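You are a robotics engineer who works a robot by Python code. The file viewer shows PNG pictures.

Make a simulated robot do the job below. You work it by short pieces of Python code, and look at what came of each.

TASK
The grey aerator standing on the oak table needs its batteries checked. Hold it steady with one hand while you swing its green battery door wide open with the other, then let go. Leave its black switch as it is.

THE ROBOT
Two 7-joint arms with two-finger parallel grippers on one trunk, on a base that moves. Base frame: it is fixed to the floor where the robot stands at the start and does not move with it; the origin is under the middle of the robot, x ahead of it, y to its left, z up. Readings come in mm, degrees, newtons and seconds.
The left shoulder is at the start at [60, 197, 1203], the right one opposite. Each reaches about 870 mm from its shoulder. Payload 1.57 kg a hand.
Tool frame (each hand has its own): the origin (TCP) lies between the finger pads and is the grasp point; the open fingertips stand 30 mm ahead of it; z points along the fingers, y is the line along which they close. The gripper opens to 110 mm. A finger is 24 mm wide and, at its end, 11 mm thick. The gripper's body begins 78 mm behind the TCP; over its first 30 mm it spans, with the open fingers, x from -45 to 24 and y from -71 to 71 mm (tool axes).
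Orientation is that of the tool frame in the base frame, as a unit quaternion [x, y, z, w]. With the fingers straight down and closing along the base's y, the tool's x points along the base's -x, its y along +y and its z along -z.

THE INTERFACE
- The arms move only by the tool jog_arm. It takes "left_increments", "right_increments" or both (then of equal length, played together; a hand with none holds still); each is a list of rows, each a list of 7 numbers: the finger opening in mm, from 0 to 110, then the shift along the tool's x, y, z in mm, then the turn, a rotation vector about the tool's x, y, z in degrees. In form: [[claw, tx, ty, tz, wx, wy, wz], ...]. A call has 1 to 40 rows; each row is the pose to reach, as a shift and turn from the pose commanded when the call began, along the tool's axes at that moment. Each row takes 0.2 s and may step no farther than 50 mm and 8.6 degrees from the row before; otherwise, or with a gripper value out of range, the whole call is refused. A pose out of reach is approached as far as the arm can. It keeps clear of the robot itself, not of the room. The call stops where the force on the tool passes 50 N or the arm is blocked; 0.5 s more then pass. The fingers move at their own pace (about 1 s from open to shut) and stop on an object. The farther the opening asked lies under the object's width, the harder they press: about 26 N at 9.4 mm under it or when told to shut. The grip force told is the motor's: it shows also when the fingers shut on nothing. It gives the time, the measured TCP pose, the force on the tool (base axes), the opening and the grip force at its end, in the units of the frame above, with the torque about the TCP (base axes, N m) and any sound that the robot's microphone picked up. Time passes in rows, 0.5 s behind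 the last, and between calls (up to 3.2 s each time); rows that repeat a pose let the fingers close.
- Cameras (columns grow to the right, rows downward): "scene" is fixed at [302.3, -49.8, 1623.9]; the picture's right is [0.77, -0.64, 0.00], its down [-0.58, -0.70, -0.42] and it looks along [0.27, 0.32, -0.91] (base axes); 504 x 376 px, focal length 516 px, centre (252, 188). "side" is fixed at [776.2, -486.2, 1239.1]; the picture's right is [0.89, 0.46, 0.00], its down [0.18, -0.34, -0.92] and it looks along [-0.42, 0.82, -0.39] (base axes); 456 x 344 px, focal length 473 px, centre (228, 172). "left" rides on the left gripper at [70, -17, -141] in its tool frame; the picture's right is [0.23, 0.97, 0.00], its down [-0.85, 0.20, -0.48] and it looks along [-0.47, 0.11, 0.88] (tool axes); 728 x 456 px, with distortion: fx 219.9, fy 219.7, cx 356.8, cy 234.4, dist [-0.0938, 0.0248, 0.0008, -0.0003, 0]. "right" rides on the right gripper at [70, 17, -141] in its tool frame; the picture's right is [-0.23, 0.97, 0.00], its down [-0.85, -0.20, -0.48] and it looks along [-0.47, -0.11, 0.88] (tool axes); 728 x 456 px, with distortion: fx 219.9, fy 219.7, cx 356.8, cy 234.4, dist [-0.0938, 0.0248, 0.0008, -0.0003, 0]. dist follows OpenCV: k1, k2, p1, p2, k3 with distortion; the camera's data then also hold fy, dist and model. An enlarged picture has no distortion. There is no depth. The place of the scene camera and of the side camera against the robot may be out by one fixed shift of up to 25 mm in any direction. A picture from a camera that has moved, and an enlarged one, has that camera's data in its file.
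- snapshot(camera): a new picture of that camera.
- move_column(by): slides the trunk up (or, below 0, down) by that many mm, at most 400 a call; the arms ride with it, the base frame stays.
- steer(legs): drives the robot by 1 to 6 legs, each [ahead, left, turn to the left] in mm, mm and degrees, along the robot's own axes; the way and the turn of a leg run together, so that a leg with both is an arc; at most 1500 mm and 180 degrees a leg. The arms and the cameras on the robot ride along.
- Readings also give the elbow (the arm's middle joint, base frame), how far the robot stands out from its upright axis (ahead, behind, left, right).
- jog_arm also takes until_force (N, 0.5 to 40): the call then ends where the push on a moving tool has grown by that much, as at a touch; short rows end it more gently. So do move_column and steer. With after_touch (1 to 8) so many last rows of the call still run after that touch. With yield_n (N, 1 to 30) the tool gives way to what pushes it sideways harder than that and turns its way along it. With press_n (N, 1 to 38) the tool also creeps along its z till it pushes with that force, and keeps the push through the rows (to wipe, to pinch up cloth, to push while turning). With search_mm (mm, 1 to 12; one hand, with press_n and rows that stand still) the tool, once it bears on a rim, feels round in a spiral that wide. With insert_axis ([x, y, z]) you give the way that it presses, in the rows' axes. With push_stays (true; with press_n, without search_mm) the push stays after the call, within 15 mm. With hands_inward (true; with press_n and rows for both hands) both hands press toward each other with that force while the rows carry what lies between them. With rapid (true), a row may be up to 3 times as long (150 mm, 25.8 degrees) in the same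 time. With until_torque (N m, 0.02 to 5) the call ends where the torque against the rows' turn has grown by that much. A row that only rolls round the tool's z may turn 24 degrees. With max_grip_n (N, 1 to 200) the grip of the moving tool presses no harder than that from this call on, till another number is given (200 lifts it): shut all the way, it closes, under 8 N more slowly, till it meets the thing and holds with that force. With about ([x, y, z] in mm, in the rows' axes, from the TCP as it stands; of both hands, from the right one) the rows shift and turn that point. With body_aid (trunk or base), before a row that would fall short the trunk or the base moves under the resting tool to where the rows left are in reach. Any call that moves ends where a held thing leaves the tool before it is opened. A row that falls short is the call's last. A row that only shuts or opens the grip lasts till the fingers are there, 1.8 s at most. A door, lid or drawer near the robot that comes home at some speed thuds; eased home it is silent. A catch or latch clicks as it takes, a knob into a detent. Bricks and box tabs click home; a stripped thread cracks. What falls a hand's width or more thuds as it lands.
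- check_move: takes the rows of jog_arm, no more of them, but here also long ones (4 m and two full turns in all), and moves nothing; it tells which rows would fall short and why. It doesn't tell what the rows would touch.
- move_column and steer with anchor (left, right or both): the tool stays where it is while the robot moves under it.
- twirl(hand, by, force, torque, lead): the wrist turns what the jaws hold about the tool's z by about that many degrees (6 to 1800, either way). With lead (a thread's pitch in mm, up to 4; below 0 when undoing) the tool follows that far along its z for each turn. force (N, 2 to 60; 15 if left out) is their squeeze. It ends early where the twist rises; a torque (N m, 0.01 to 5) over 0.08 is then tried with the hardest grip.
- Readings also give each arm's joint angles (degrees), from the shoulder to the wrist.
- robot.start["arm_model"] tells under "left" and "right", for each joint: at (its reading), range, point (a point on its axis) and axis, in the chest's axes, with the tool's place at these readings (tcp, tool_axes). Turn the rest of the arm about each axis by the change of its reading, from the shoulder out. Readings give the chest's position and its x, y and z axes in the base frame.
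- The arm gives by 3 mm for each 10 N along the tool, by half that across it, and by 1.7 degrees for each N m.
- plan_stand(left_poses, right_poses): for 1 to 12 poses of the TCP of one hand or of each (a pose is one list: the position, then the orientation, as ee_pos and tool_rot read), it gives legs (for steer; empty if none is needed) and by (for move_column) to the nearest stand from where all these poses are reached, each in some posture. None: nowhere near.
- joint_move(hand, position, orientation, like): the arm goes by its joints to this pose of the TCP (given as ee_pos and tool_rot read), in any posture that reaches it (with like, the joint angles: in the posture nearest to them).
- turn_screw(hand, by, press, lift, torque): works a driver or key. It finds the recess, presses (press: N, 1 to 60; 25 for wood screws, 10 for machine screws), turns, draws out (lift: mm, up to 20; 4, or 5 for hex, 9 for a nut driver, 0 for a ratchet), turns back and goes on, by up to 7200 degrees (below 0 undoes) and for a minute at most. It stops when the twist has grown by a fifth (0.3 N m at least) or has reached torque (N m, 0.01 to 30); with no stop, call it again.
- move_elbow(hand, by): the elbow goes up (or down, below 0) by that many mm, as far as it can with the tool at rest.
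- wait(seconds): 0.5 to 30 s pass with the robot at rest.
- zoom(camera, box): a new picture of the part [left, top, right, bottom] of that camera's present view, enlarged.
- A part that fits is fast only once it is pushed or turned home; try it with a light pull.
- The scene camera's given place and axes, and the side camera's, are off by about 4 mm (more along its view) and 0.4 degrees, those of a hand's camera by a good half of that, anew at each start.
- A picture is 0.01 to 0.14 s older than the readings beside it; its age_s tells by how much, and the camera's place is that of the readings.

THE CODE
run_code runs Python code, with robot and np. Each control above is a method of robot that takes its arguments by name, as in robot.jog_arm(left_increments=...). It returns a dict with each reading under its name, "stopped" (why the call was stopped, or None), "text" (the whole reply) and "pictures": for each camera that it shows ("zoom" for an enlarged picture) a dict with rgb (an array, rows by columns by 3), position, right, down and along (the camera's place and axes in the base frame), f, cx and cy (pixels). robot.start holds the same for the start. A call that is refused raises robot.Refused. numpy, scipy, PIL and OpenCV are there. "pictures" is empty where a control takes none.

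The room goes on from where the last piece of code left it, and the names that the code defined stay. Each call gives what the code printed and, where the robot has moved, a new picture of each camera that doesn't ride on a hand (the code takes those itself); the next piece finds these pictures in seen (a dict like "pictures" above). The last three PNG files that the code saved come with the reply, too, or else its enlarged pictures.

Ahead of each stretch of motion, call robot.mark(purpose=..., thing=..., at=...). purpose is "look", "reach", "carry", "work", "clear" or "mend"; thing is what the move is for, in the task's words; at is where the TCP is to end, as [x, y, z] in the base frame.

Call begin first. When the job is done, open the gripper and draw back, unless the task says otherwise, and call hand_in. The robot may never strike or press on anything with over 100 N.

Request:
begin()

```text
The code runs in /workdir/runs/start0.
time: 0.0
left_ee_pos: [481.1, 415.2, 1034.2]
left_tool_rot: [0.0, 1.0, -0.002, -0.001]
left_wrist_force: [0.3, -0.1, -0.6]
left_ft_torque: [0.01, 0.0, -0.02]
left_width: 110.0
left_grip_force: 0.0
left_joint angles: [28.3, 34.2, 1.3, 93.2, -0.9, 52.5, -26.7]
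left_elbow: [243.2, 291.4, 1442.4]
right_ee_pos: [373.5, -80.1, 1091.1]
right_tool_rot: [-0.001, 1.0, 0.001, 0.0]
right_wrist_force: [0.8, 0.2, 0.2]
right_ft_torque: [-0.02, 0.0, 0.02]
right_width: 110.1
right_grip_force: 0.0
right_joint angles: [-20.2, 6.7, 0.2, 123.4, 0.0, 49.8, 20.5]
right_elbow: [125.6, -173.7, 1508.1]
trunk travel left (down, up): [-698.0, 292.0]
robot x, y, heading: [-1.9, 1.1, -0.1]
stands out: [534.0, 311.0, 486.0, 291.0]
chest position: [2.0, 0.8, 1202.6]
chest axes: [[1.0, 0.0, -0.0019], [0.0, 1.0, -0.0012], [0.0019, 0.0012, 1.0]]
at 0 s; pictures: scene, side
```

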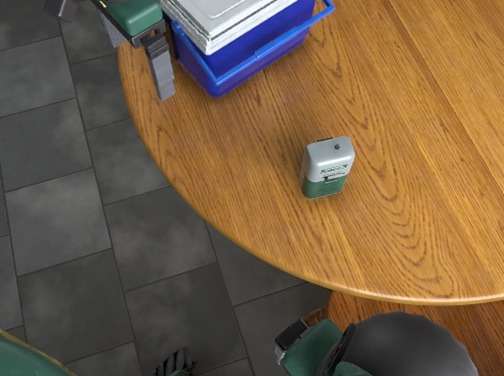

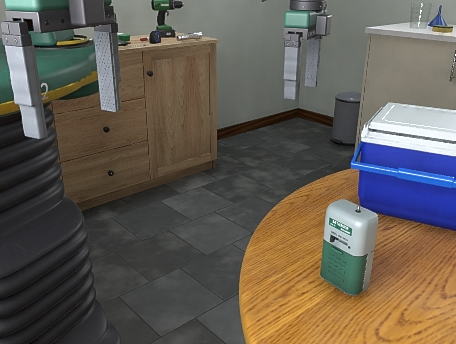

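```python
from PIL import Image
import cv2
print(robot.start.keys())
for k,v in robot.start['pictures'].items():
    print(k,{a:b for a,b in v.items() if a!='rgb'})
z1=robot.zoom(camera='scene',box=[285,125,375,210])
z2=robot.zoom(camera='side',box=[295,190,405,305])
for z,n in((z1,'z1'),(z2,'z2')):
    p=z['pictures']['zoom']; print({a:b for a,b in p.items() if a!='rgb'},p['rgb'].shape)
    Image.fromarray(p['rgb']).save(n+'.png')
print(robot.start['arm_model'])
```

```text
dict_keys(['stopped', 'text', 'time', 'left_ee_pos', 'left_tool_rot', 'left_wrist_force', 'left_ft_torque', 'left_width', 'left_grip_force', 'left_joint angles', 'left_elbow', 'right_ee_pos', 'right_tool_rot', 'right_wrist_force', 'right_ft_torque', 'right_width', 'right_grip_force', 'right_joint angles', 'right_elbow', 'trunk travel left (down, up)', 'robot x, y, heading', 'stands out', 'chest position', 'chest axes', 'pictures', 'arm_model'])
scene {'position': array([ 302.3,  -49.8, 1623.9]), 'right': array([ 0.7724, -0.6352,  0.    ]), 'down': array([-0.5767, -0.7012, -0.4192]), 'along': array([ 0.2663,  0.3238, -0.9079]), 'f': 516.5, 'cx': 252.0, 'cy': 188.0, 'age_s': 0.026}
right {'position': array([ 301. ,  -63.3, 1231. ]), 'right': array([ 0.2284,  0.9735, -0.0018]), 'down': array([ 0.8555, -0.1998,  0.4776]), 'along': array([ 0.4646, -0.1106, -0.8786]), 'f': 219.9, 'cx': 356.8, 'cy': 234.4, 'fy': 219.7, 'dist': array([-0.0938,  0.0248,  0.0008, -0.0003,  0.    ]), 'model': 'radial', 'age_s': 0.045}
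left {'position': array([ 410.7,  399.5, 1177.2]), 'right': array([-0.2266,  0.9739, -0.0015]), 'down': array([0.8562, 0.1999, 0.4763]), 'along': array([ 0.4643,  0.1067, -0.8793]), 'f': 219.9, 'cx': 356.8, 'cy': 234.4, 'fy': 219.7, 'dist': array([-0.0938,  0.0248,  0.0008, -0.0003,  0.    ]), 'model': 'radial', 'age_s': 0.038}
side {'position': array([ 776.2, -486.2, 1239.1]), 'right': array([0.8878, 0.4602, 0.    ]), 'down': array([ 0.1775, -0.3425, -0.9226]), 'along': array([-0.4246,  0.8191, -0.3858]), 'f': 472.6, 'cx': 228.0, 'cy': 172.0, 'age_s': 0.019}
{'position': array([ 302.3,  -49.8, 1623.9]), 'right': array([ 0.7724, -0.6352,  0.    ]), 'down': array([-0.5767, -0.7012, -0.4192]), 'along': array([ 0.2663,  0.3238, -0.9079]), 'f': 2284.9, 'cx': -93.0, 'cy': 278.7, 'age_s': 0.026} (376, 504, 3)
{'position': array([ 776.2, -486.2, 1239.1]), 'right': array([0.8878, 0.4602, 0.    ]), 'down': array([ 0.1775, -0.3425, -0.9226]), 'along': array([-0.4246,  0.8191, -0.3858]), 'f': 1413.6, 'cx': -136.9, 'cy': -53.8, 'age_s': 0.019} (344, 456, 3)
{'left': {'at': [28.35, 34.18, 1.31, 93.24, -0.91, 52.54, -26.71], 'range': [[-129.0, 129.0], [-18.0, 155.0], [-147.0, 147.0], [2.0, 147.0], [-164.0, 164.0], [-115.0, 115.0], [-172.0, 172.0]], 'point': [[57.8, 195.9, -98.7], [57.7, 195.8, 1.3], [103.6, 220.6, 78.5], [237.0, 291.6, 238.8], [326.3, 337.1, 207.1], [475.8, 412.4, 79.7], [476.0, 412.5, 9.7]], 'axis': [[-0.0019, -0.0012, 1.0], [-0.4748, 0.8801, 0.0001], [-0.4928, -0.2658, -0.8286], [-0.458, 0.8889, -0.0127], [-0.7109, -0.3576, 0.6057], [-0.4494, 0.8933, -0.0001], [-0.0029, -0.0013, 1.0]], 'slides': [False, False, False, False, False, False, False], 'tcp': [476.5, 412.7, -163.3], 'tool_axes': [[-1.0, 0.0, -0.0029], [0.0, 1.0, 0.0013], [0.0029, 0.0013, -1.0]]}, 'right':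 {'at': [-20.23, 6.68, 0.23, 123.45, -0.04, 49.82, 20.48], 'range': [[-129.0, 129.0], [-18.0, 155.0], [-147.0, 147.0], [2.0, 147.0], [-164.0, 164.0], [-115.0, 115.0], [-172.0, 172.0]], 'point': [[57.9, -198.5, -99.2], [57.7, -198.6, 0.8], [67.6, -194.9, 93.4], [124.0, -174.1, 305.4], [216.4, -139.6, 268.9], [367.4, -83.2, 133.7], [367.6, -83.1, 63.7]], 'axis': [[0.0019, 0.0012, -1.0], [-0.3458, 0.9383, 0.0004], [0.1072, 0.0391, 0.9935], [-0.3496, 0.9369, 0.0009], [0.7175, 0.2683, -0.6428], [-0.3499, 0.9368, 0.0004], [0.0028, 0.0015, -1.0]], 'slides': [False, False, False, False, False, False, False], 'tcp': [368.1, -82.8, -109.3], 'tool_axes': [[-1.0, 0.0, -0.0028], [0.0, 1.0, 0.0015], [0.0028, 0.0015, -1.0]]}}
at 0 s; pictures: z1.png, z2.png
```

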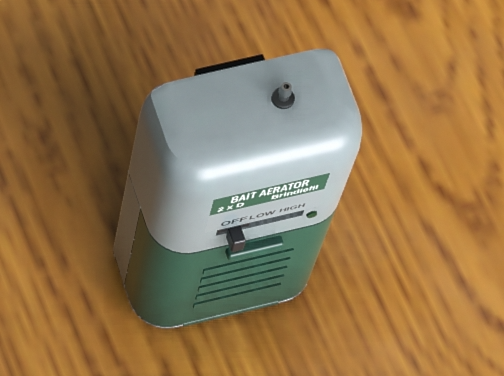

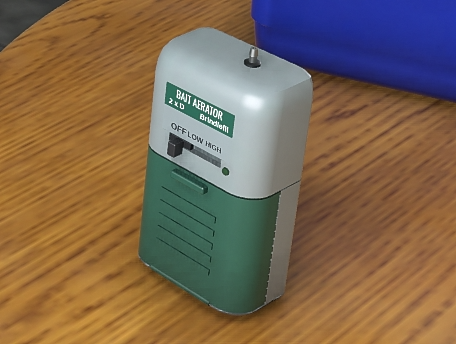

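```python
def zm(cam,box,name,scale=2):
    z=robot.zoom(camera=cam,box=box); p=z['pictures']['zoom']
    im=Image.fromarray(p['rgb']); im=im.resize((im.width*scale,im.height*scale),Image.LANCZOS); im.save(name+'.png')
    return p
A=zm('scene',[295,155,355,205],'a')
B=zm('side',[315,232,379,300],'b')
s=robot.snapshot(camera='right'); Image.fromarray(s['pictures']['right']['rgb']).save('r.png')
for p in (A,B): print({a:b for a,b in p.items() if a!='rgb'})
```

```text
{'position': array([ 302.3,  -49.8, 1623.9]), 'right': array([ 0.7724, -0.6352,  0.    ]), 'down': array([-0.5767, -0.7012, -0.4192]), 'along': array([ 0.2663,  0.3238, -0.9079]), 'f': 3884.3, 'cx': -297.0, 'cy': 248.2, 'age_s': 0.026}
{'position': array([ 776.2, -486.2, 1239.1]), 'right': array([0.8878, 0.4602, 0.    ]), 'down': array([ 0.1775, -0.3425, -0.9226]), 'along': array([-0.4246,  0.8191, -0.3858]), 'f': 2390.6, 'cx': -374.0, 'cy': -303.5, 'age_s': 0.019}
at 0 s; pictures: a.png, b.png, r.png
```

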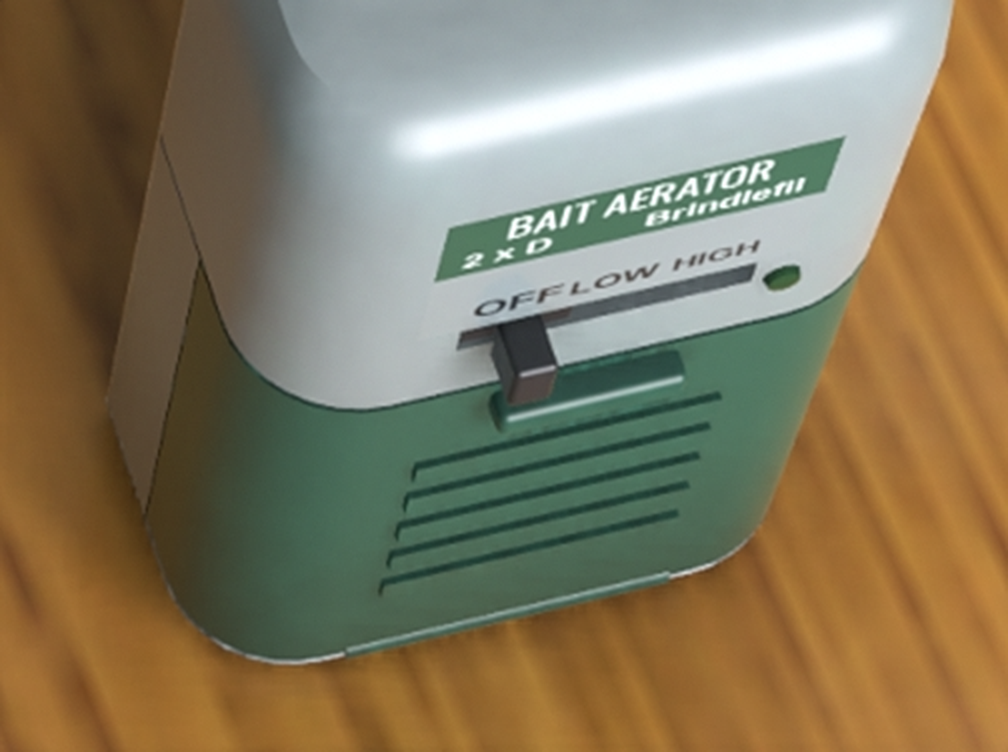

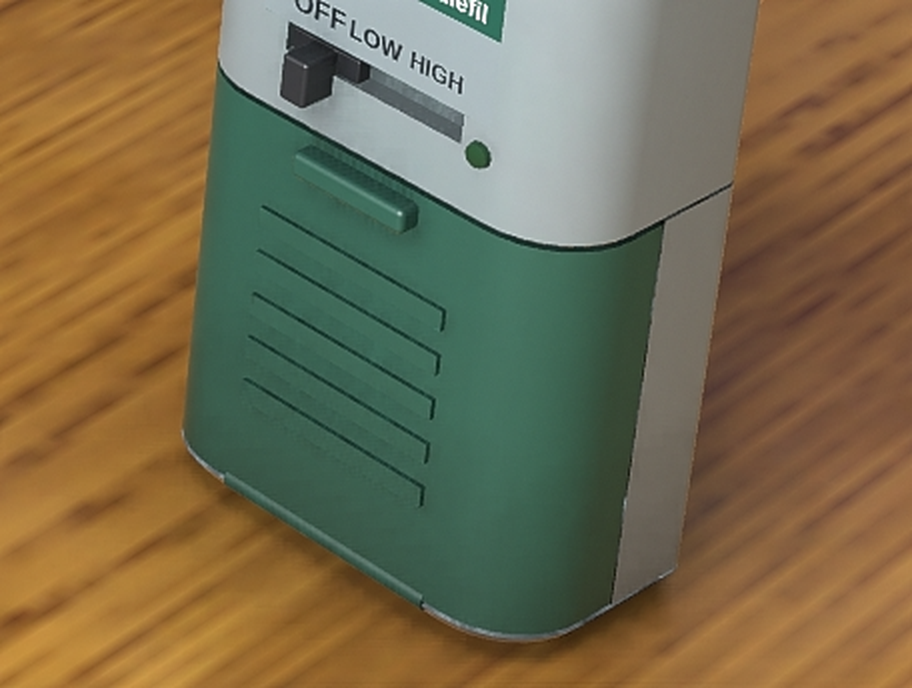

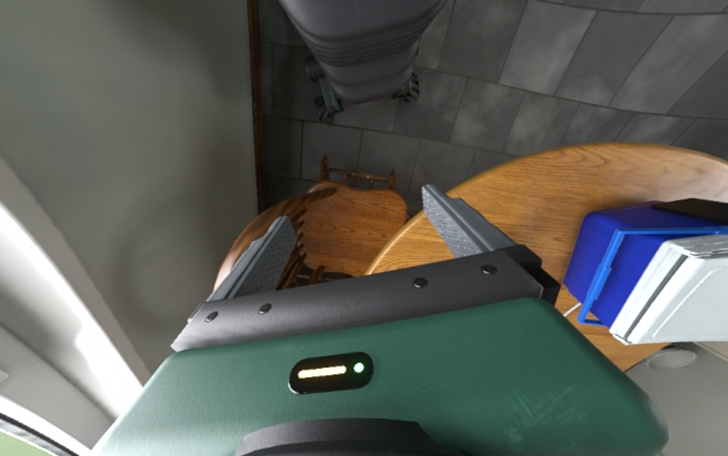

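```python
Z1=z1['pictures']['zoom'];Z2=z2['pictures']['zoom']
def ray(p,u,v):
    if 'dist' in p:
        K=np.array([[p['f'],0,p['cx']],[0,p['fy'],p['cy']],[0,0,1]])
        x,y=cv2.undistortPoints(np.array([[[u,v]]],float),K,np.array(p['dist']))[0,0]
    else: x=(u-p['cx'])/p['f'];y=(v-p['cy'])/p['f']
    d=np.array(p['along'])+x*np.array(p['right'])+y*np.array(p['down'])
    return np.array(p['position'],float),d/np.linalg.norm(d)
def tri(*rs):
    M=np.zeros((3,3));b=np.zeros(3)
    for o,d in rs:
        P=np.eye(3)-np.outer(d,d);M+=P;b+=P@o
    x=np.linalg.solve(M,b)
    return x.round(1),[round(float(np.linalg.norm(np.cross(x-o,d))),1) for o,d in rs]
def proj(p,X):
    X=np.atleast_2d(X)-p['position']
    c=np.stack([X@p['right'],X@p['down'],X@p['along']],1)
    if 'dist' in p:
        K=np.array([[p['f'],0,p['cx']],[0,p['fy'],p['cy']],[0,0,1]])
        return cv2.projectPoints(c,np.zeros(3),np.zeros(3),K,np.array(p['dist']))[0][:,0]
    return np.stack([p['cx']+p['f']*c[:,0]/c[:,2],p['cy']+p['f']*c[:,1]/c[:,2]],1)
def atz(r,z):
    o,d=r; return (o+d*(z-o[2])/d[2]).round(1)
for n,a,b in [('led',(782,277),(478,154)),('hingeL',(346,653),(225,478)),('hingeR',(668,577),(422,603)),('lipL',(502,422),(297,160)),('lipR',(684,374),(402,216)),('slotR top',(757,263),(464,115)),('label BR',(826,191),(501,42)),('switch tipTR',(555,366),(304,66))]:
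    print(n,tri(ray(A,a[0]/2,a[1]/2),ray(B,b[0]/2,b[1]/2)))
print('nozzle',tri(ray(Z1,287,86),ray(Z2,254,48)))
print('nozzle base',tri(ray(Z1,283,99),ray(Z2,253,63)))
print('labelTL',tri(ray(Z1,213,200),ray(Z2,166,81)))
print('labelTR',tri(ray(Z1,330,173),ray(Z2,235,116)))
print('labelBL',tri(ray(Z1,210,215),ray(Z2,164,103)))
s=robot.snapshot(camera='left'); Image.fromarray(s['pictures']['left']['rgb']).save('l.png')
S=zm('scene',[0,0,504,376],'s');D=zm('side',[0,0,456,344],'d')
```

```text
led (array([657.6, 145.9, 859.5]), [2.6, 2.6])
hingeL (array([620.6, 163.1, 778.6]), [3.1, 3.1])
hingeR (array([657.2, 146.3, 777.9]), [3.0, 3.0])
lipL (array([628.3, 156.5, 844.2]), [2.6, 2.6])
lipR (array([647.3, 147.7, 844.8]), [2.9, 2.9])
slotR top (array([654.4, 147.7, 864.4]), [2.5, 2.5])
label BR (array([659.1, 145.3, 879.4]), [2.5, 2.5])
switch tipTR (array([629. , 152.6, 863.4]), [2.8, 2.8])
nozzle (array([659.1, 173.6, 917. ]), [2.3, 2.3])
nozzle base (array([659.2, 173.6, 908.3]), [1.9, 1.9])
labelTL (array([618.7, 163.9, 892.8]), [2.5, 2.5])
labelTR (array([659. , 145.5, 891.9]), [2.4, 2.4])
labelBL (array([619. , 163.6, 880.2]), [2.7, 2.7])
at 0 s; pictures: l.png, s.png, d.png
```

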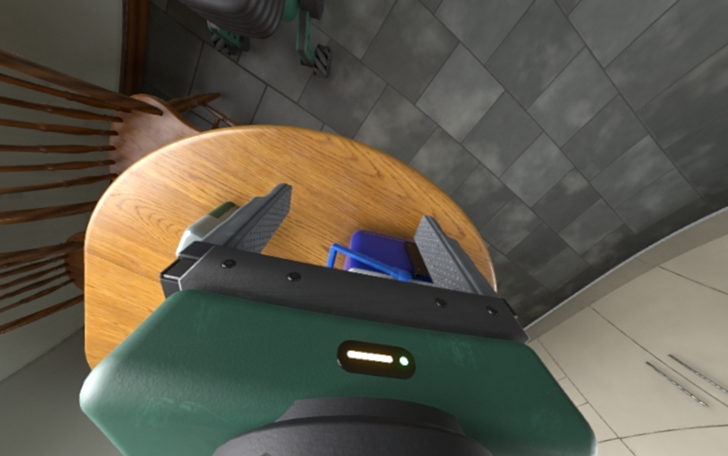

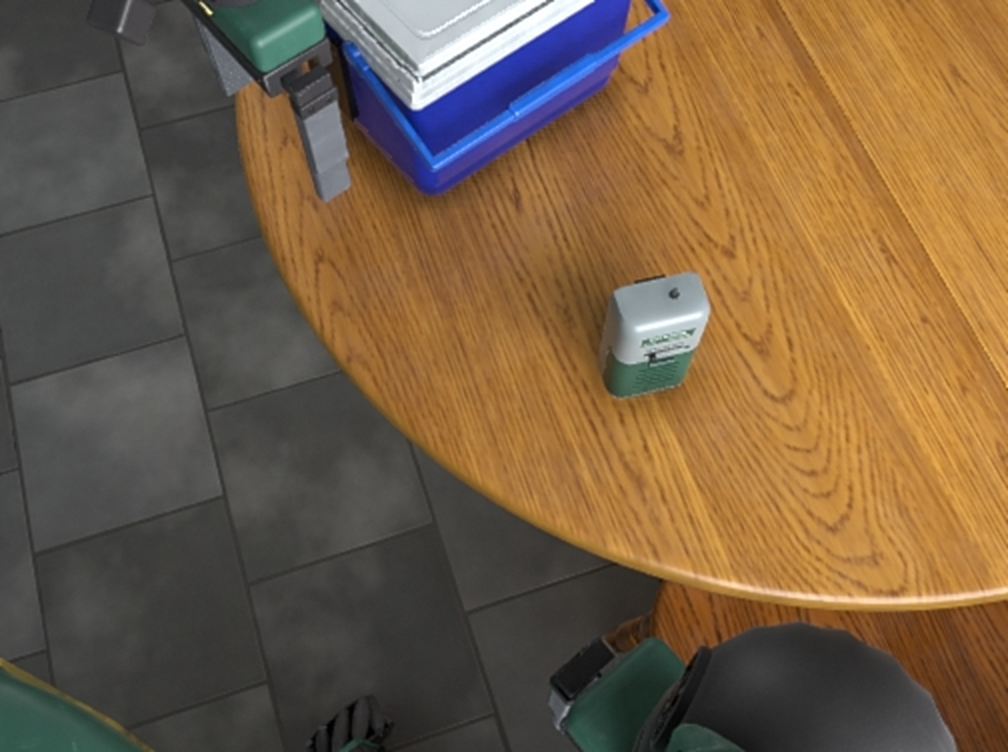

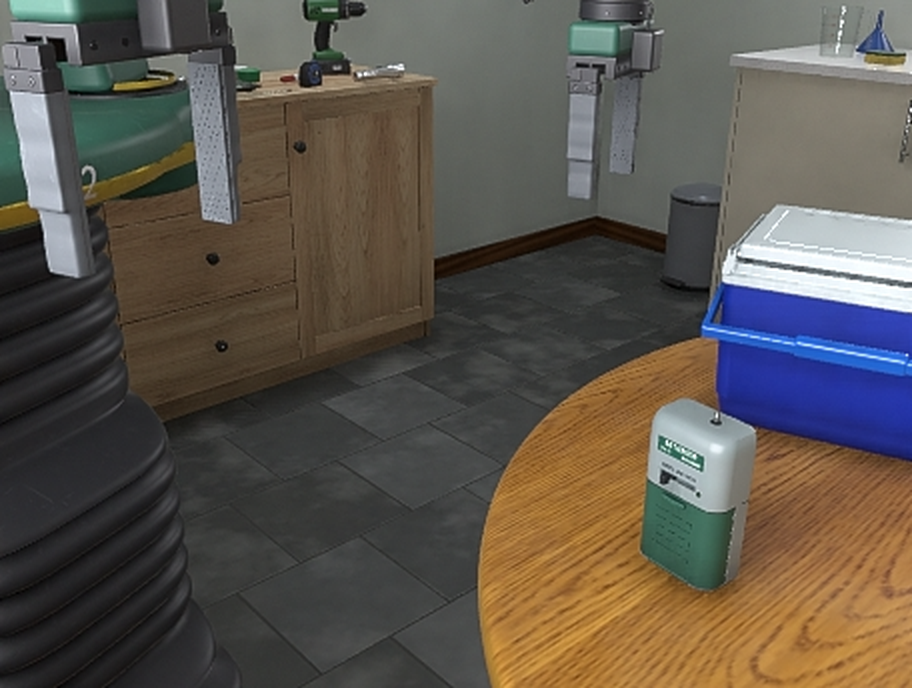

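```python
from scipy.spatial.transform import Rotation as Rot
from PIL import ImageDraw
st=robot.start
def pose(r,h): return np.array(r[h+'_ee_pos'],float),Rot.from_quat(r[h+'_tool_rot']).as_matrix()
def tips(r,h):
    p,R=pose(r,h);w=r[h+'_width']/2
    return np.array([p+R@np.array([x,s*(w+t),30]) for s in(-1,1) for x,t in((-12,0),(12,0),(12,11),(-12,11))])
def show(p,name,pts=None,scale=2,lines=None):
    im=Image.fromarray(p['rgb']); im=im.resize((im.width*scale,im.height*scale),Image.LANCZOS);d=ImageDraw.Draw(im)
    if pts is not None:
        for i,(u,v) in enumerate(proj(p,pts)*scale):
            d.ellipse([u-2,v-2,u+2,v+2],fill='red');d.text((u+4,v),str(i),fill='yellow')
    for L in (lines or []):
        d.line([tuple(q) for q in proj(p,np.array(L))*scale],fill='red',width=1)
    im.save(name+'.png')
F1=robot.zoom(camera='scene',box=[135,65,195,110])['pictures']['zoom'];show(F1,'f1',tips(st,'left'))
F2=robot.zoom(camera='side',box=[270,65,330,110])['pictures']['zoom'];show(F2,'f2',tips(st,'left'))
F3=robot.zoom(camera='side',box=[10,70,130,160])['pictures']['zoom'];show(F3,'f3',tips(st,'right'))
print(proj(F1,tips(st,'left'))*2,proj(F2,tips(st,'left'))*2,proj(F3,tips(st,'right'))*2)
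```

```text
[[ 649.90598407  461.88075698]
 [ 422.15334277  609.33010907]
 [ 496.5916651   692.50512086]
 [ 724.80406697  543.61943077]
 [ -61.12785536 -314.09321736]
 [-284.20291177 -179.9298844 ]
 [-351.24678239 -254.84257124]
 [-128.64531453 -387.77718037]] [[458.70839959 646.46777341]
 [279.07620388 623.57223371]
 [248.05336015 643.12739499]
 [429.14485127 666.47614122]
 [724.81793249 466.36701711]
 [558.63502911 447.35312355]
 [583.85177219 431.45782129]
 [748.79508791 450.13947434]] [[383.14204823 603.396137  ]
 [263.52117591 578.07946626]
 [204.92170801 600.67388312]
 [325.48389205 626.88205358]
 [866.75762355 406.40483848]
 [756.58152091 387.96833773]
 [798.10467227 371.95810035]
 [907.36139044 389.86569215]]
at 0 s; pictures: f1.png, f2.png, f3.png
```

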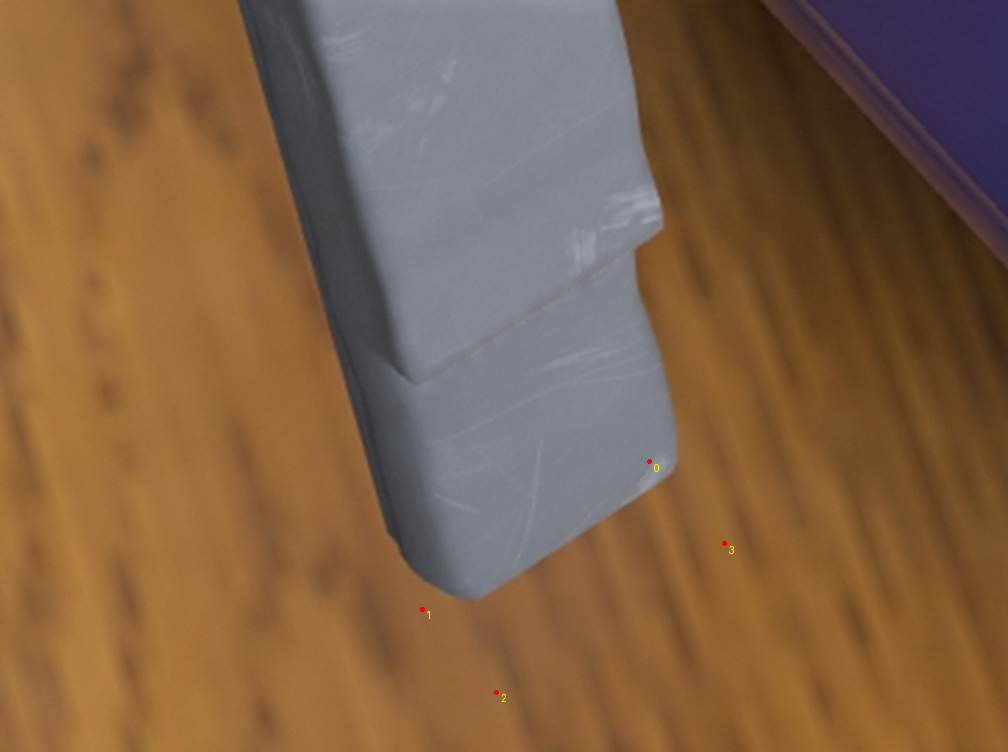

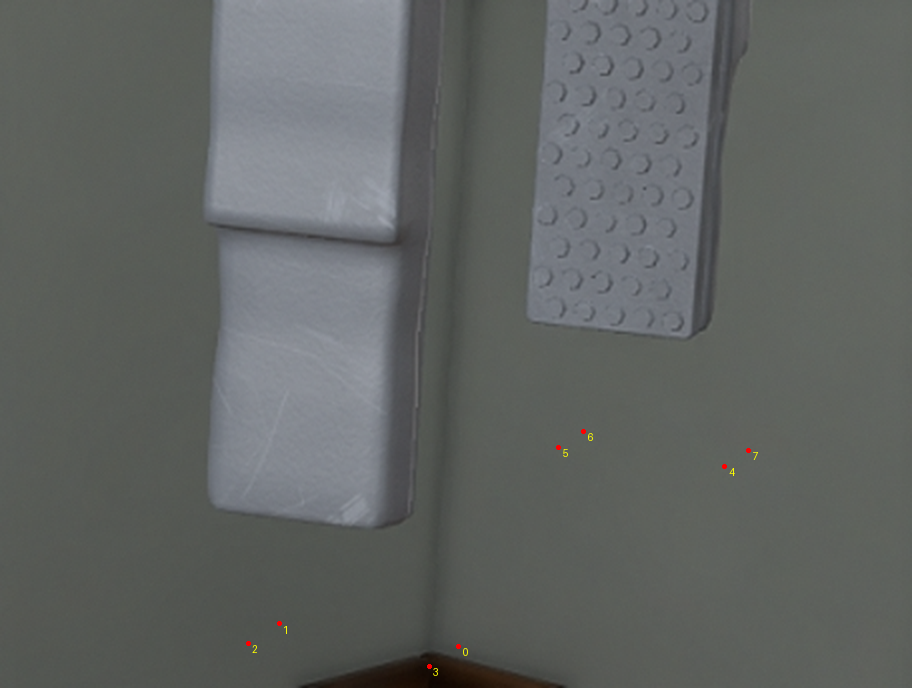

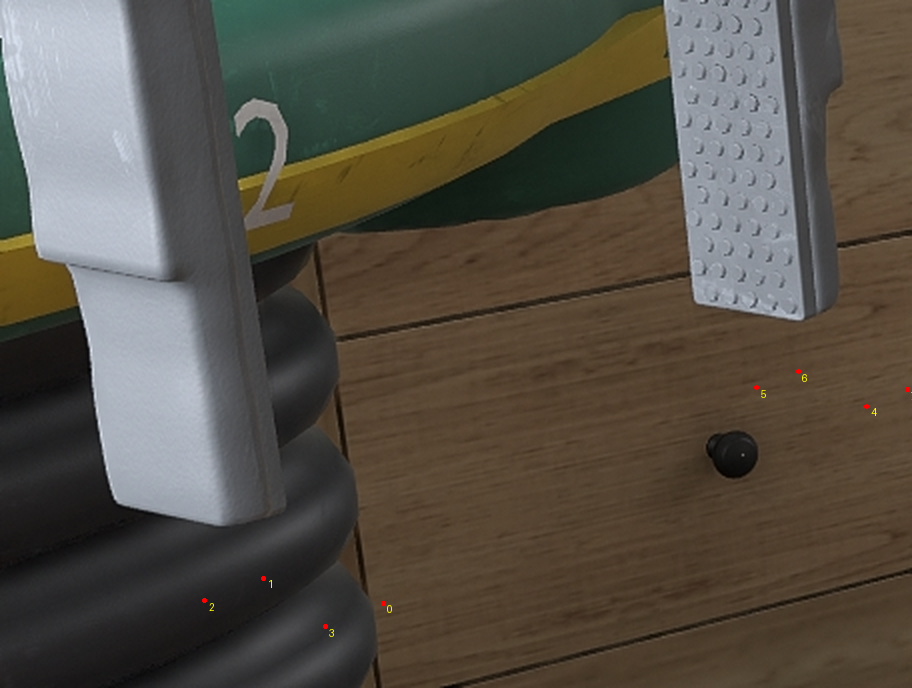

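```python
from scipy.optimize import least_squares
TL=tips(st,'left');TR=tips(st,'right')
known=[('scene',F1,TL[2],(465,609)),('scene',F1,TL[3],(688,465)),('scene',F1,TL[1],(389,533)),
('side',F2,TL[0],(414,515)),('side',F2,TL[2],(206,508)),('side',F2,TL[3],(385,531)),('side',F2,TL[4],(695,339)),('side',F2,TL[5],(527,320)),
('side',F3,TR[0],(287,510)),('side',F3,TR[2],(110,503)),('side',F3,TR[3],(228,530)),('side',F3,TR[4],(806,321)),('side',F3,TR[5],(694,303))]
ties=[((782,277),(478,154)),((346,653),(225,478)),((668,577),(422,603)),((757,263),(464,115)),((826,191),(501,42))]
def adj(p,x):
    q=dict(p);R=Rot.from_rotvec(np.radians(x[3:6])).as_matrix()
    q['position']=np.array(p['position'])+x[:3]
    for k in('right','down','along'): q[k]=R@p[k]
    return q
def cx(x,c): return np.r_[x[:3]+(x[3:6] if c=='scene' else x[9:12]),(x[6:9] if c=='scene' else x[12:15])]
def res(x):
    r=list(x[:3]/15)+list(x[3:6]/3)+list(x[6:9]/.3)+list(x[9:12]/3)+list(x[12:15]/.3)
    for c,p,X,uv in known:
        o,d=ray(adj(p,cx(x,c)),uv[0]/2,uv[1]/2); r+=list(np.cross(X-o,d)/1.0)
    for a,b in ties:
        o1,d1=ray(adj(A,cx(x,'scene')),a[0]/2,a[1]/2);o2,d2=ray(adj(B,cx(x,'side')),b[0]/2,b[1]/2)
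        n=np.cross(d1,d2);r.append((o1-o2)@n/np.linalg.norm(n)/.7)
    return np.array(r)
sol=least_squares(res,np.zeros(15));X0=sol.x;print(X0.round(2),sol.cost);print(res(X0).round(1))
def C(p): return adj(p,cx(X0,'scene' if p['position'][2]>1500 else 'side'))
P={}
for n,a,b in [('led',(782,277),(478,154)),('hingeL',(346,653),(225,478)),('hingeR',(668,577),(422,603)),('lipL',(502,422),(297,160)),('lipR',(684,374),(402,216)),('slotR top',(757,263),(464,115)),('labelBR',(826,191),(501,42)),('switch tipTR',(555,366),(304,66))]:
    t=tri(ray(C(A),a[0]/2,a[1]/2),ray(C(B),b[0]/2,b[1]/2));P[n]=t[0];print(n,t)
for n,a,b in [('nozzle',(287,86),(254,48)),('nb',(283,99),(253,63)),('labelTL',(213,200),(166,81)),('labelTR',(330,173),(235,116)),('labelBL',(210,215),(164,103))]:
    t=tri(ray(C(Z1),*a),ray(C(Z2),*b));P[n]=t[0];print(n,t)
LZ=robot.zoom(camera='left',box=[160,185,270,265])['pictures']['zoom'];show(LZ,'lz',np.array(list(P.values())),scale=1)
G1=robot.zoom(camera='scene',box=[290,130,370,205])['pictures']['zoom'];show(G1,'g1',scale=3)
G2=robot.zoom(camera='side',box=[310,195,390,300])['pictures']['zoom'];show(G2,'g2',scale=3)
```

```text
[  3.44   9.24 -14.49  -0.1   -2.12  -0.34  -0.32   0.21  -0.18   0.24
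   2.49  -0.24  -0.24  -0.13   0.09] 4.888181217053608
[ 0.2  0.6 -1.  -0.  -0.7 -0.1 -1.1  0.7 -0.6  0.1  0.8 -0.1 -0.8 -0.4
  0.3  0.2 -0.4 -0.2  0.1  0.6  0.4 -0.4  0.  -0.1 -0.2  0.   0.4  0.3
  0.  -0.3  0.2  0.1  0.2  0.2 -0.  -0.3  0.2  0.  -0.3 -0.3  0.   0.8
  0.2  0.3 -0.  -0.   0.2  0.5 -0.2 -0.4 -0.6 -0.2 -0.4 -0.6 -0.1  0.5
  0.2 -0.3 -0. ]
led (array([660.3, 148.5, 844.4]), [0.0, 0.0])
hingeL (array([623.4, 165.7, 763.6]), [0.2, 0.2])
hingeR (array([659.9, 148.7, 763.3]), [0.1, 0.1])
lipL (array([631.2, 159.3, 829. ]), [0.1, 0.1])
lipR (array([650.2, 150.3, 829.7]), [0.3, 0.3])
slotR top (array([657.3, 150.3, 849.2]), [0.1, 0.1])
labelBR (array([661.9, 148. , 864.2]), [0.0, 0.0])
switch tipTR (array([632. , 155.4, 848. ]), [0.2, 0.2])
nozzle (array([662. , 176.3, 901.4]), [0.1, 0.1])
nb (array([662.1, 176.2, 892.8]), [0.3, 0.3])
labelTL (array([621.8, 166.9, 877.1]), [0.1, 0.1])
labelTR (array([661.9, 148.2, 876.6]), [0.0, 0.0])
labelBL (array([622.1, 166.6, 864.6]), [0.3, 0.3])
at 0 s; pictures: lz.png, g1.png, g2.png
```

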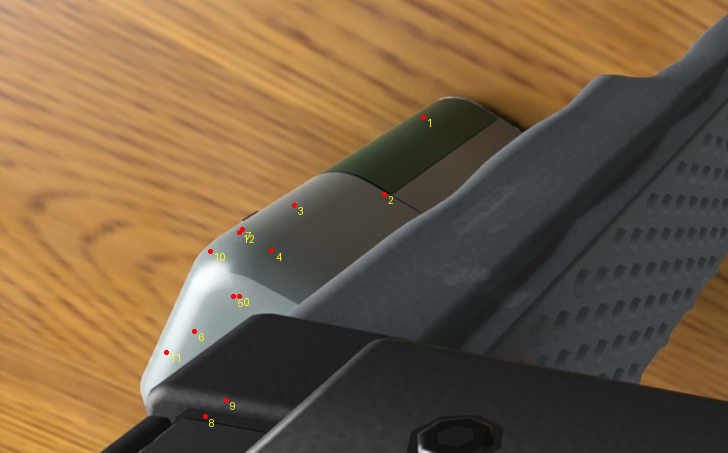

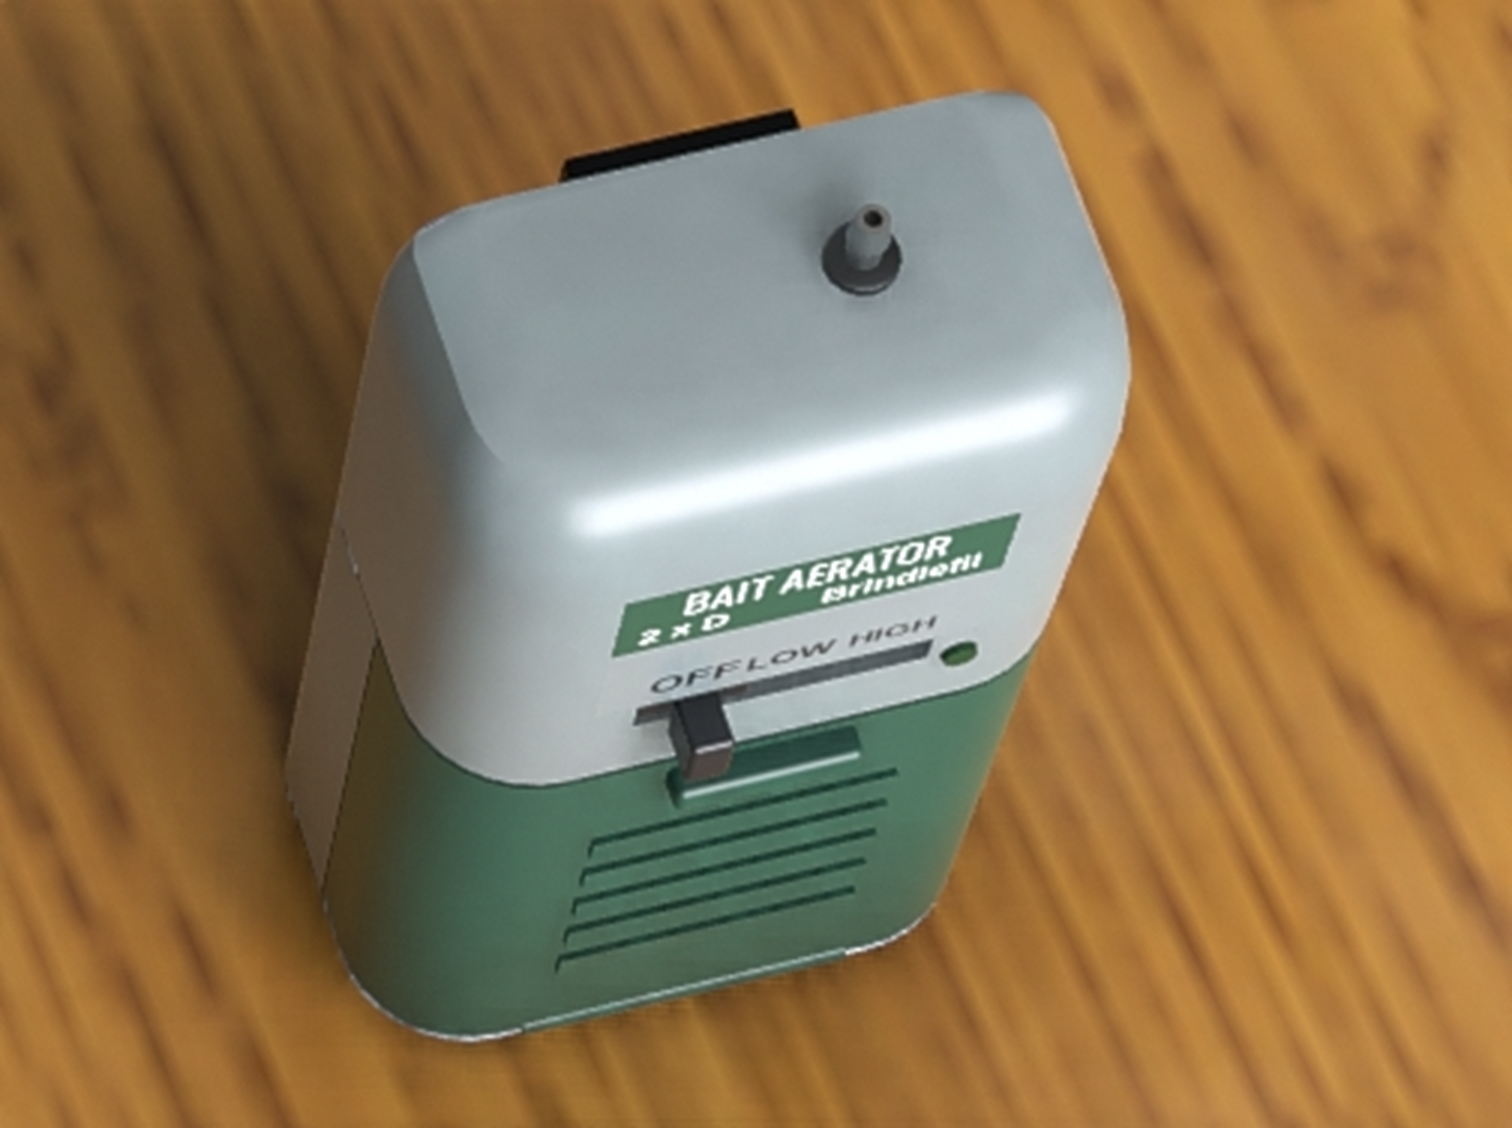

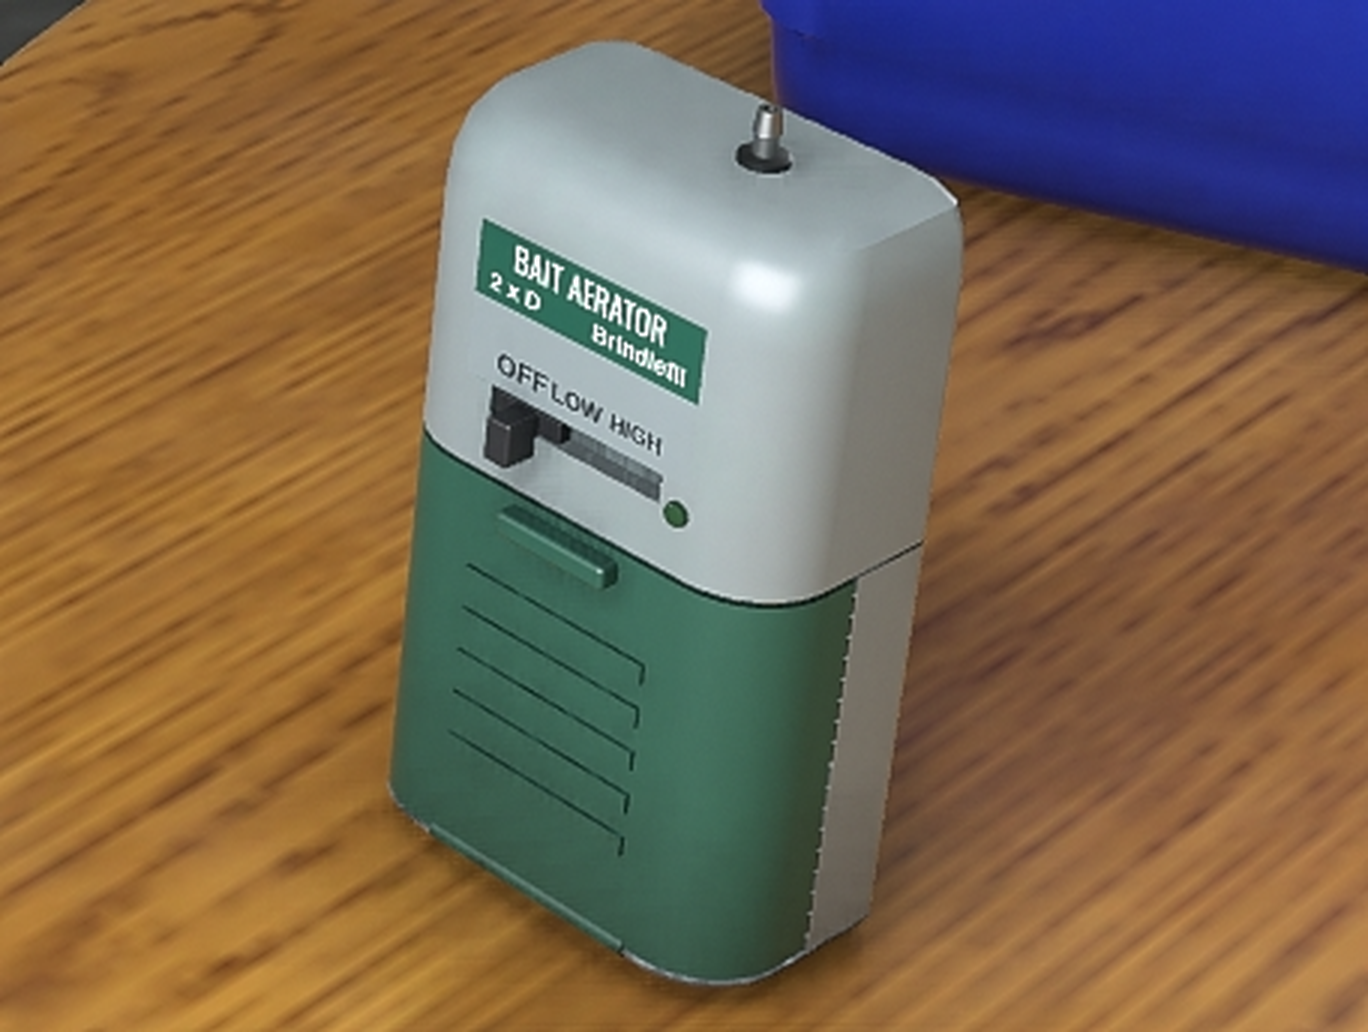

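```python
th=np.radians(-25);U=np.array([np.cos(th),np.sin(th),0]);Dv=np.array([-np.sin(th),np.cos(th),0]);Zv=np.array([0,0,1.])
O=np.array([641.9,157.4,763.5])
M=np.stack([U,Dv,Zv],1)
def W(a,b,c): return O+M@np.array([a,b,c],float)
def loc(X): return ((np.array(X)-O)@M).round(1)
for n in P: print(n,loc(P[n]))
def r2(x):
    w,dw,h,h0=x;r=[]
    for p,X,uv in [(G1,W(-w,dw,h),(378,642)),(G1,W(-w,dw,h0),(323,900)),(G2,W(w,dw,h),(856,579)),(G2,W(w,dw,h0),(806,950))]:
        r+=list(proj(C(p),X)[0]*3-uv)
    return r
s=least_squares(r2,[38,25,70,0]);print(s.x,s.fun)
w,dw,h,h0=s.x
print(proj(LZ,[W(-w,dw,h),W(-w,dw,h0)]))
def onplane(r,n,X):
    o,d=r;return o+d*((X-o)@n)/(d@n)
for uv in [(923,543),(870,915),(960,203),(861,252)]: print(loc(onplane(ray(C(G2),uv[0]/3,uv[1]/3),U,W(w,0,0))))
for uv in [(470,207),(980,92),(417,237),(495,450),(1050,115),(1120,290),(567,160),(793,110)]: print(loc(atz(ray(C(G1),uv[0]/3,uv[1]/3),892)))
print('door top outline')
for uv in [(378,642),(400,700),(425,745),(470,773),(540,786),(600,778),(950,698),(1000,680),(1040,640)]: print(loc(atz(ray(C(G1),uv[0]/3,uv[1]/3),O[2]+h)))
for uv in [(425,430),(450,455),(680,580),(720,597),(770,604),(820,595),(856,579)]: print(loc(atz(ray(C(G2),uv[0]/3,uv[1]/3),O[2]+h)))
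print('cooler')
for a,b in [((415,80),(733,252)),((435,165),(706,328)),((515,108),(800,347)),((432,195),(722,425))]:
    t=tri(ray(C(S),a[0]/2,a[1]/2),ray(C(D),b[0]/2,b[1]/2));print(t,loc(t[0]))
for a in [(432,195),(605,88),(355,120)]: print(atz(ray(C(S),a[0]/2,a[1]/2),761))
print('edge')
for a in [(238,120),(270,255),(400,430),(560,545),(800,605),(1000,600)]: print(atz(ray(C(S),a[0]/2,a[1]/2),761))
```

```text
led [20.4 -0.3 80.9]
hingeL [-20.3  -0.3   0.1]
hingeR [20.  -0.3 -0.2]
lipL [-10.5  -2.8  65.5]
lipR [10.5 -2.9 66.2]
slotR top [17.   0.1 85.7]
labelBR [ 2.210e+01 -1.000e-01  1.007e+02]
switch tipTR [-8.1 -6.  84.5]
nozzle [ 10.2  25.6 137.9]
nb [ 10.4  25.6 129.3]
labelTL [-2.220e+01  1.000e-01  1.136e+02]
labelTR [2.200e+01 1.000e-01 1.131e+02]
labelBL [-21.8  -0.  101.1]
[38.266614   21.99717373 69.64403088  0.21571481] [-1.07657891  0.56552417 -0.68515905 -1.34534176 -1.10691246 -0.71493308
 -1.40810003  0.60761829]
[[392.06482055 192.02814554]
 [498.78652444 116.57512516]]
[38.3 38.8 69.5]
[38.3 38.7 -0.5]
[ 38.3  35.9 130.1]
[ 38.3  12.4 129.6]
[-27.6  42.3 128.5]
[ 29.1  42.  128.5]
[-34.   40.2 128.5]
[-33.6  14.  128.5]
[ 35.3  37.4 128.5]
[ 35.5  15.6 128.5]
[-15.9  45.1 128.5]
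[  9.1  44.8 128.5]
door top outline
[-38.1  22.1  69.6]
[-37.8  14.6  69.6]
[-36.8   8.7  69.6]
[-33.    4.1  69.6]
[-26.    0.7  69.6]
[-19.3  -0.1  69.6]
[21.2 -0.5 69.6]
[27.3  0.1 69.6]
[33.2  3.8 69.6]
[-31.5   2.7  69.6]
[-23.9   0.1  69.6]
[22.2  0.3 69.6]
[29.   1.4 69.6]
[34.9  5.9 69.6]
[38.  14.  69.6]
[38.5 21.9 69.6]
cooler
(array([610.6, 437.9, 946. ]), [0.4, 0.4]) [-146.9  241.   182.5]
(array([599.8, 404.6, 875.7]), [0.2, 0.2]) [-142.6  206.2  112.2]
(array([690.5, 407.4, 873.5]), [2.1, 2.1]) [-61.6 247.1 110. ]
(array([621.2, 450.5, 753.5]), [3.1, 3.1]) [-142.6  256.9  -10. ]
[621.3 448.2 761. ]
[840.  438.4 761. ]
[617.  569.7 761. ]
edge
[525.4 645.4 761. ]
[460.5 492.8 761. ]
[447.7 271.5 761. ]
[488.5 103.4 761. ]
[607.1 -59.9 761. ]
[ 736.6 -161.8  761. ]
at 0 s; pictures: none, as the robot has not moved
```

```python
from scipy.spatial.transform import Slerp
def rows_from(p0,R0,poses):
    return [[float(c)]+list(map(float,R0.T@(p-p0)))+list(map(float,np.degrees(Rot.from_matrix(R0.T@R).as_rotvec()))) for p,R,c in poses]
def ease(t): return t*t*(3-2*t)
def bez(ps,t):
    ps=[np.array(p,float) for p in ps]
    while len(ps)>1: ps=[a*(1-t)+b*t for a,b in zip(ps,ps[1:])]
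    return ps[0]
def path(ps,R0,R1,c0,c1,n,rot_end=1.0):
    sl=Slerp([0,1],Rot.from_matrix([R0,R1]));out=[]
    for i in range(1,n+1):
        t=i/n; out.append((bez(ps,ease(t)),sl(ease(min(1,t/rot_end))).as_matrix(),c0+(c1-c0)*ease(t)))
    return out
def frame(y,z):
    y=y/np.linalg.norm(y);z=z/np.linalg.norm(z);return np.stack([np.cross(y,z),y,z],1)
RL=frame(-U,-Zv)
pL=W(0,27,116)
def RR(t): t=np.radians(t);return frame(-U,Dv*np.cos(t)-Zv*np.sin(t))
piv=np.array([-10,0,28.])  # pivot point on the pad (tool axes), close to its upper tip corner
def door_pt(phi,d=17.2,h=56):
    f=np.radians(phi);return W(0,d*np.cos(f)-h*np.sin(f),d*np.sin(f)+h*np.cos(f))
def rtcp(phi,t): return door_pt(phi)-RR(t)@piv
pl0,Rl0=pose(st,'left');pr0,Rr0=pose(st,'right')
print(pL,rtcp(0,45),rtcp(85,38))
print(robot.check_move(left_increments=rows_from(pl0,Rl0,[(pL+[0,0,75],RL,110),(pL,RL,110)]))['text'])
print(robot.check_move(right_increments=rows_from(pr0,Rr0,[(rtcp(0,45)-RR(45)[:,2]*50,RR(45),100),(rtcp(0,45),RR(45),100),(rtcp(45,42),RR(42),100),(rtcp(85,38),RR(38),100)]))['text'])
print(robot.check_move(left_increments=rows_from(pl0,Rl0,[(pL+[0,0,75],RL,110),(pL,RL,110)]+[(pL,RL,76)]*4),right_increments=rows_from(pr0,Rr0,[(pr0,Rr0,110)]*2+[(rtcp(0,45)-RR(45)[:,2]*50,RR(45),100),(rtcp(0,45),RR(45),100),(rtcp(45,42),RR(42),100),(rtcp(85,38),RR(38),100)]))['text'])
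H=robot.zoom(camera='side',box=[240,0,380,105])['pictures']['zoom'];show(H,'h')
```

```text
[653.31069307 181.87031025 879.5       ] [637.81325703 148.63595142 832.22792206] [607.03029965  82.62168628 794.87368417]
every row is in reach
every row is in reach
every row is in reach
at 0 s; pictures: scene, side, h.png
```

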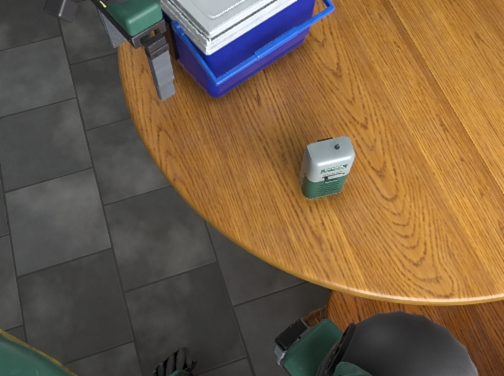

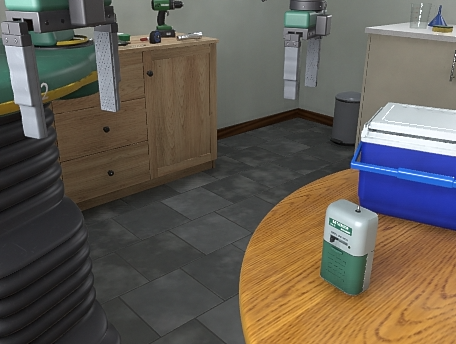

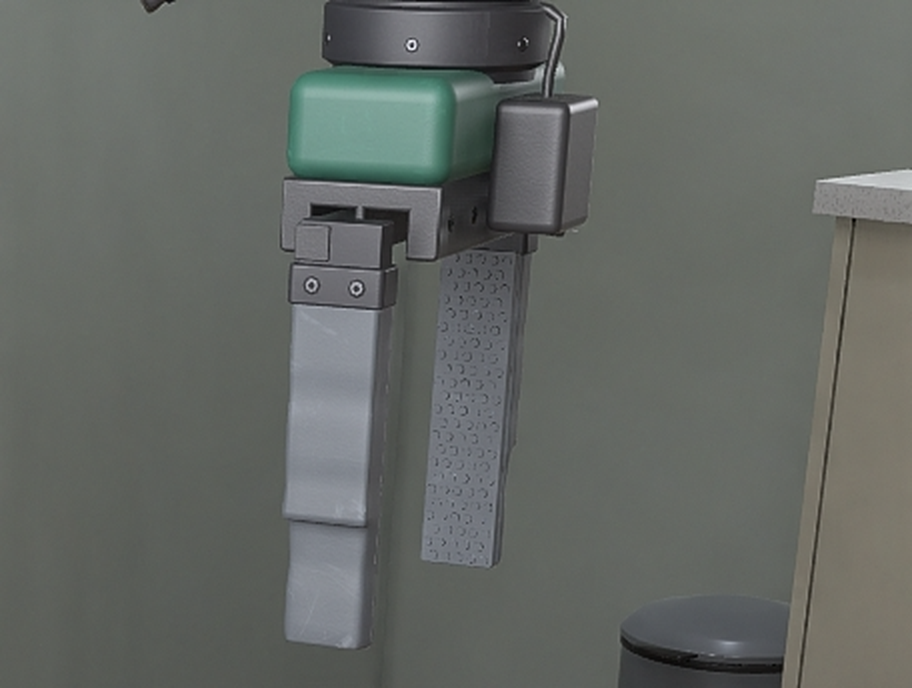

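```python
def brief(r,h):
    print('stopped:',r['stopped'],'t',r['time'])
    for k in('ee_pos','tool_rot','wrist_force','ft_torque','width','grip_force','joint angles','elbow'): print(' ',h,k,r.get(h+'_'+k))
def outline(h,d1=22):
    a=np.radians(np.linspace(0,90,7));r=16
    L=[(-w,d1)]+[(-w+r-r*np.cos(t),r-r*np.sin(t)) for t in a]
    L=L+[(-x,y) for x,y in L[::-1]]
    return [W(x,y,h) for x,y in L]
def model():
    return [outline(69.6),outline(0),[W(-w,22,0),W(-w,22,69.6)],[W(w,22,0),W(w,22,69.6)],[W(-22,0,101),W(22,0,101),W(22,0,113.4),W(-22,0,113.4),W(-22,0,101)],[W(10.3,25.6,129.3),W(10.3,25.6,138)]]
robot.mark(purpose='reach',thing='grey aerator',at=[float(v) for v in pL.round(0)])
pre=pL+[0,0,68]
ps=path([pl0,pl0+[70,-110,0],pre+[0,0,60],pre],Rl0,RL,110,110,14,0.9)
r=robot.jog_arm(left_increments=rows_from(pl0,Rl0,ps));print(r['text'])
s=robot.snapshot(camera='left')['pictures']['left'];show(s,'l',lines=model(),scale=1)
uv=proj(s,W(0,10,90))[0];print(uv)
L1=robot.zoom(camera='left',box=[int(uv[0]-64),int(uv[1]-40),int(uv[0]+64),int(uv[1]+40)])['pictures']['zoom'];show(L1,'l1',lines=model())
```

```text
time: 4.0
left_ee_pos: [651.5, 181.0, 948.8]
left_tool_rot: [-0.537, 0.843, 0.002, 0.0]
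left_wrist_force: [0.1, -1.0, 0.2]
left_ft_torque: [-0.01, -0.05, 0.02]
left_width: 110.0
left_grip_force: 0.1
left_joint angles: [-6.1, 65.6, -10.5, 51.4, 10.5, 63.8, 62.0]
left_elbow: [354.9, 170.4, 1296.0]
right_ee_pos: [371.8, -81.5, 1090.2]
right_tool_rot: [-0.001, 1.0, 0.0, 0.0]
right_wrist_force: [0.3, 0.1, 0.3]
right_ft_torque: [0.02, -0.01, -0.02]
right_width: 110.1
right_grip_force: 0.1
right_joint angles: [-20.3, 6.6, 0.2, 123.6, -0.1, 49.8, 20.6]
right_elbow: [127.9, -172.4, 1506.9]
left joints allow a turn about the tool's z of: [260.0, -120.0]
trunk travel left (down, up): [-698.0, 292.0]
robot x, y, heading: [-1.9, 1.1, -0.1]
stands out: [722.0, 311.0, 291.0, 291.0]
chest position: [1.7, 0.8, 1202.0]
chest axes: [[1.0, 0.0, -0.0024], [0.0, 1.0, -0.0002], [0.0024, 0.0002, 1.0]]
[359.97537232 173.75830892]
at 4 s; pictures: scene, side, l.png, l1.png
```

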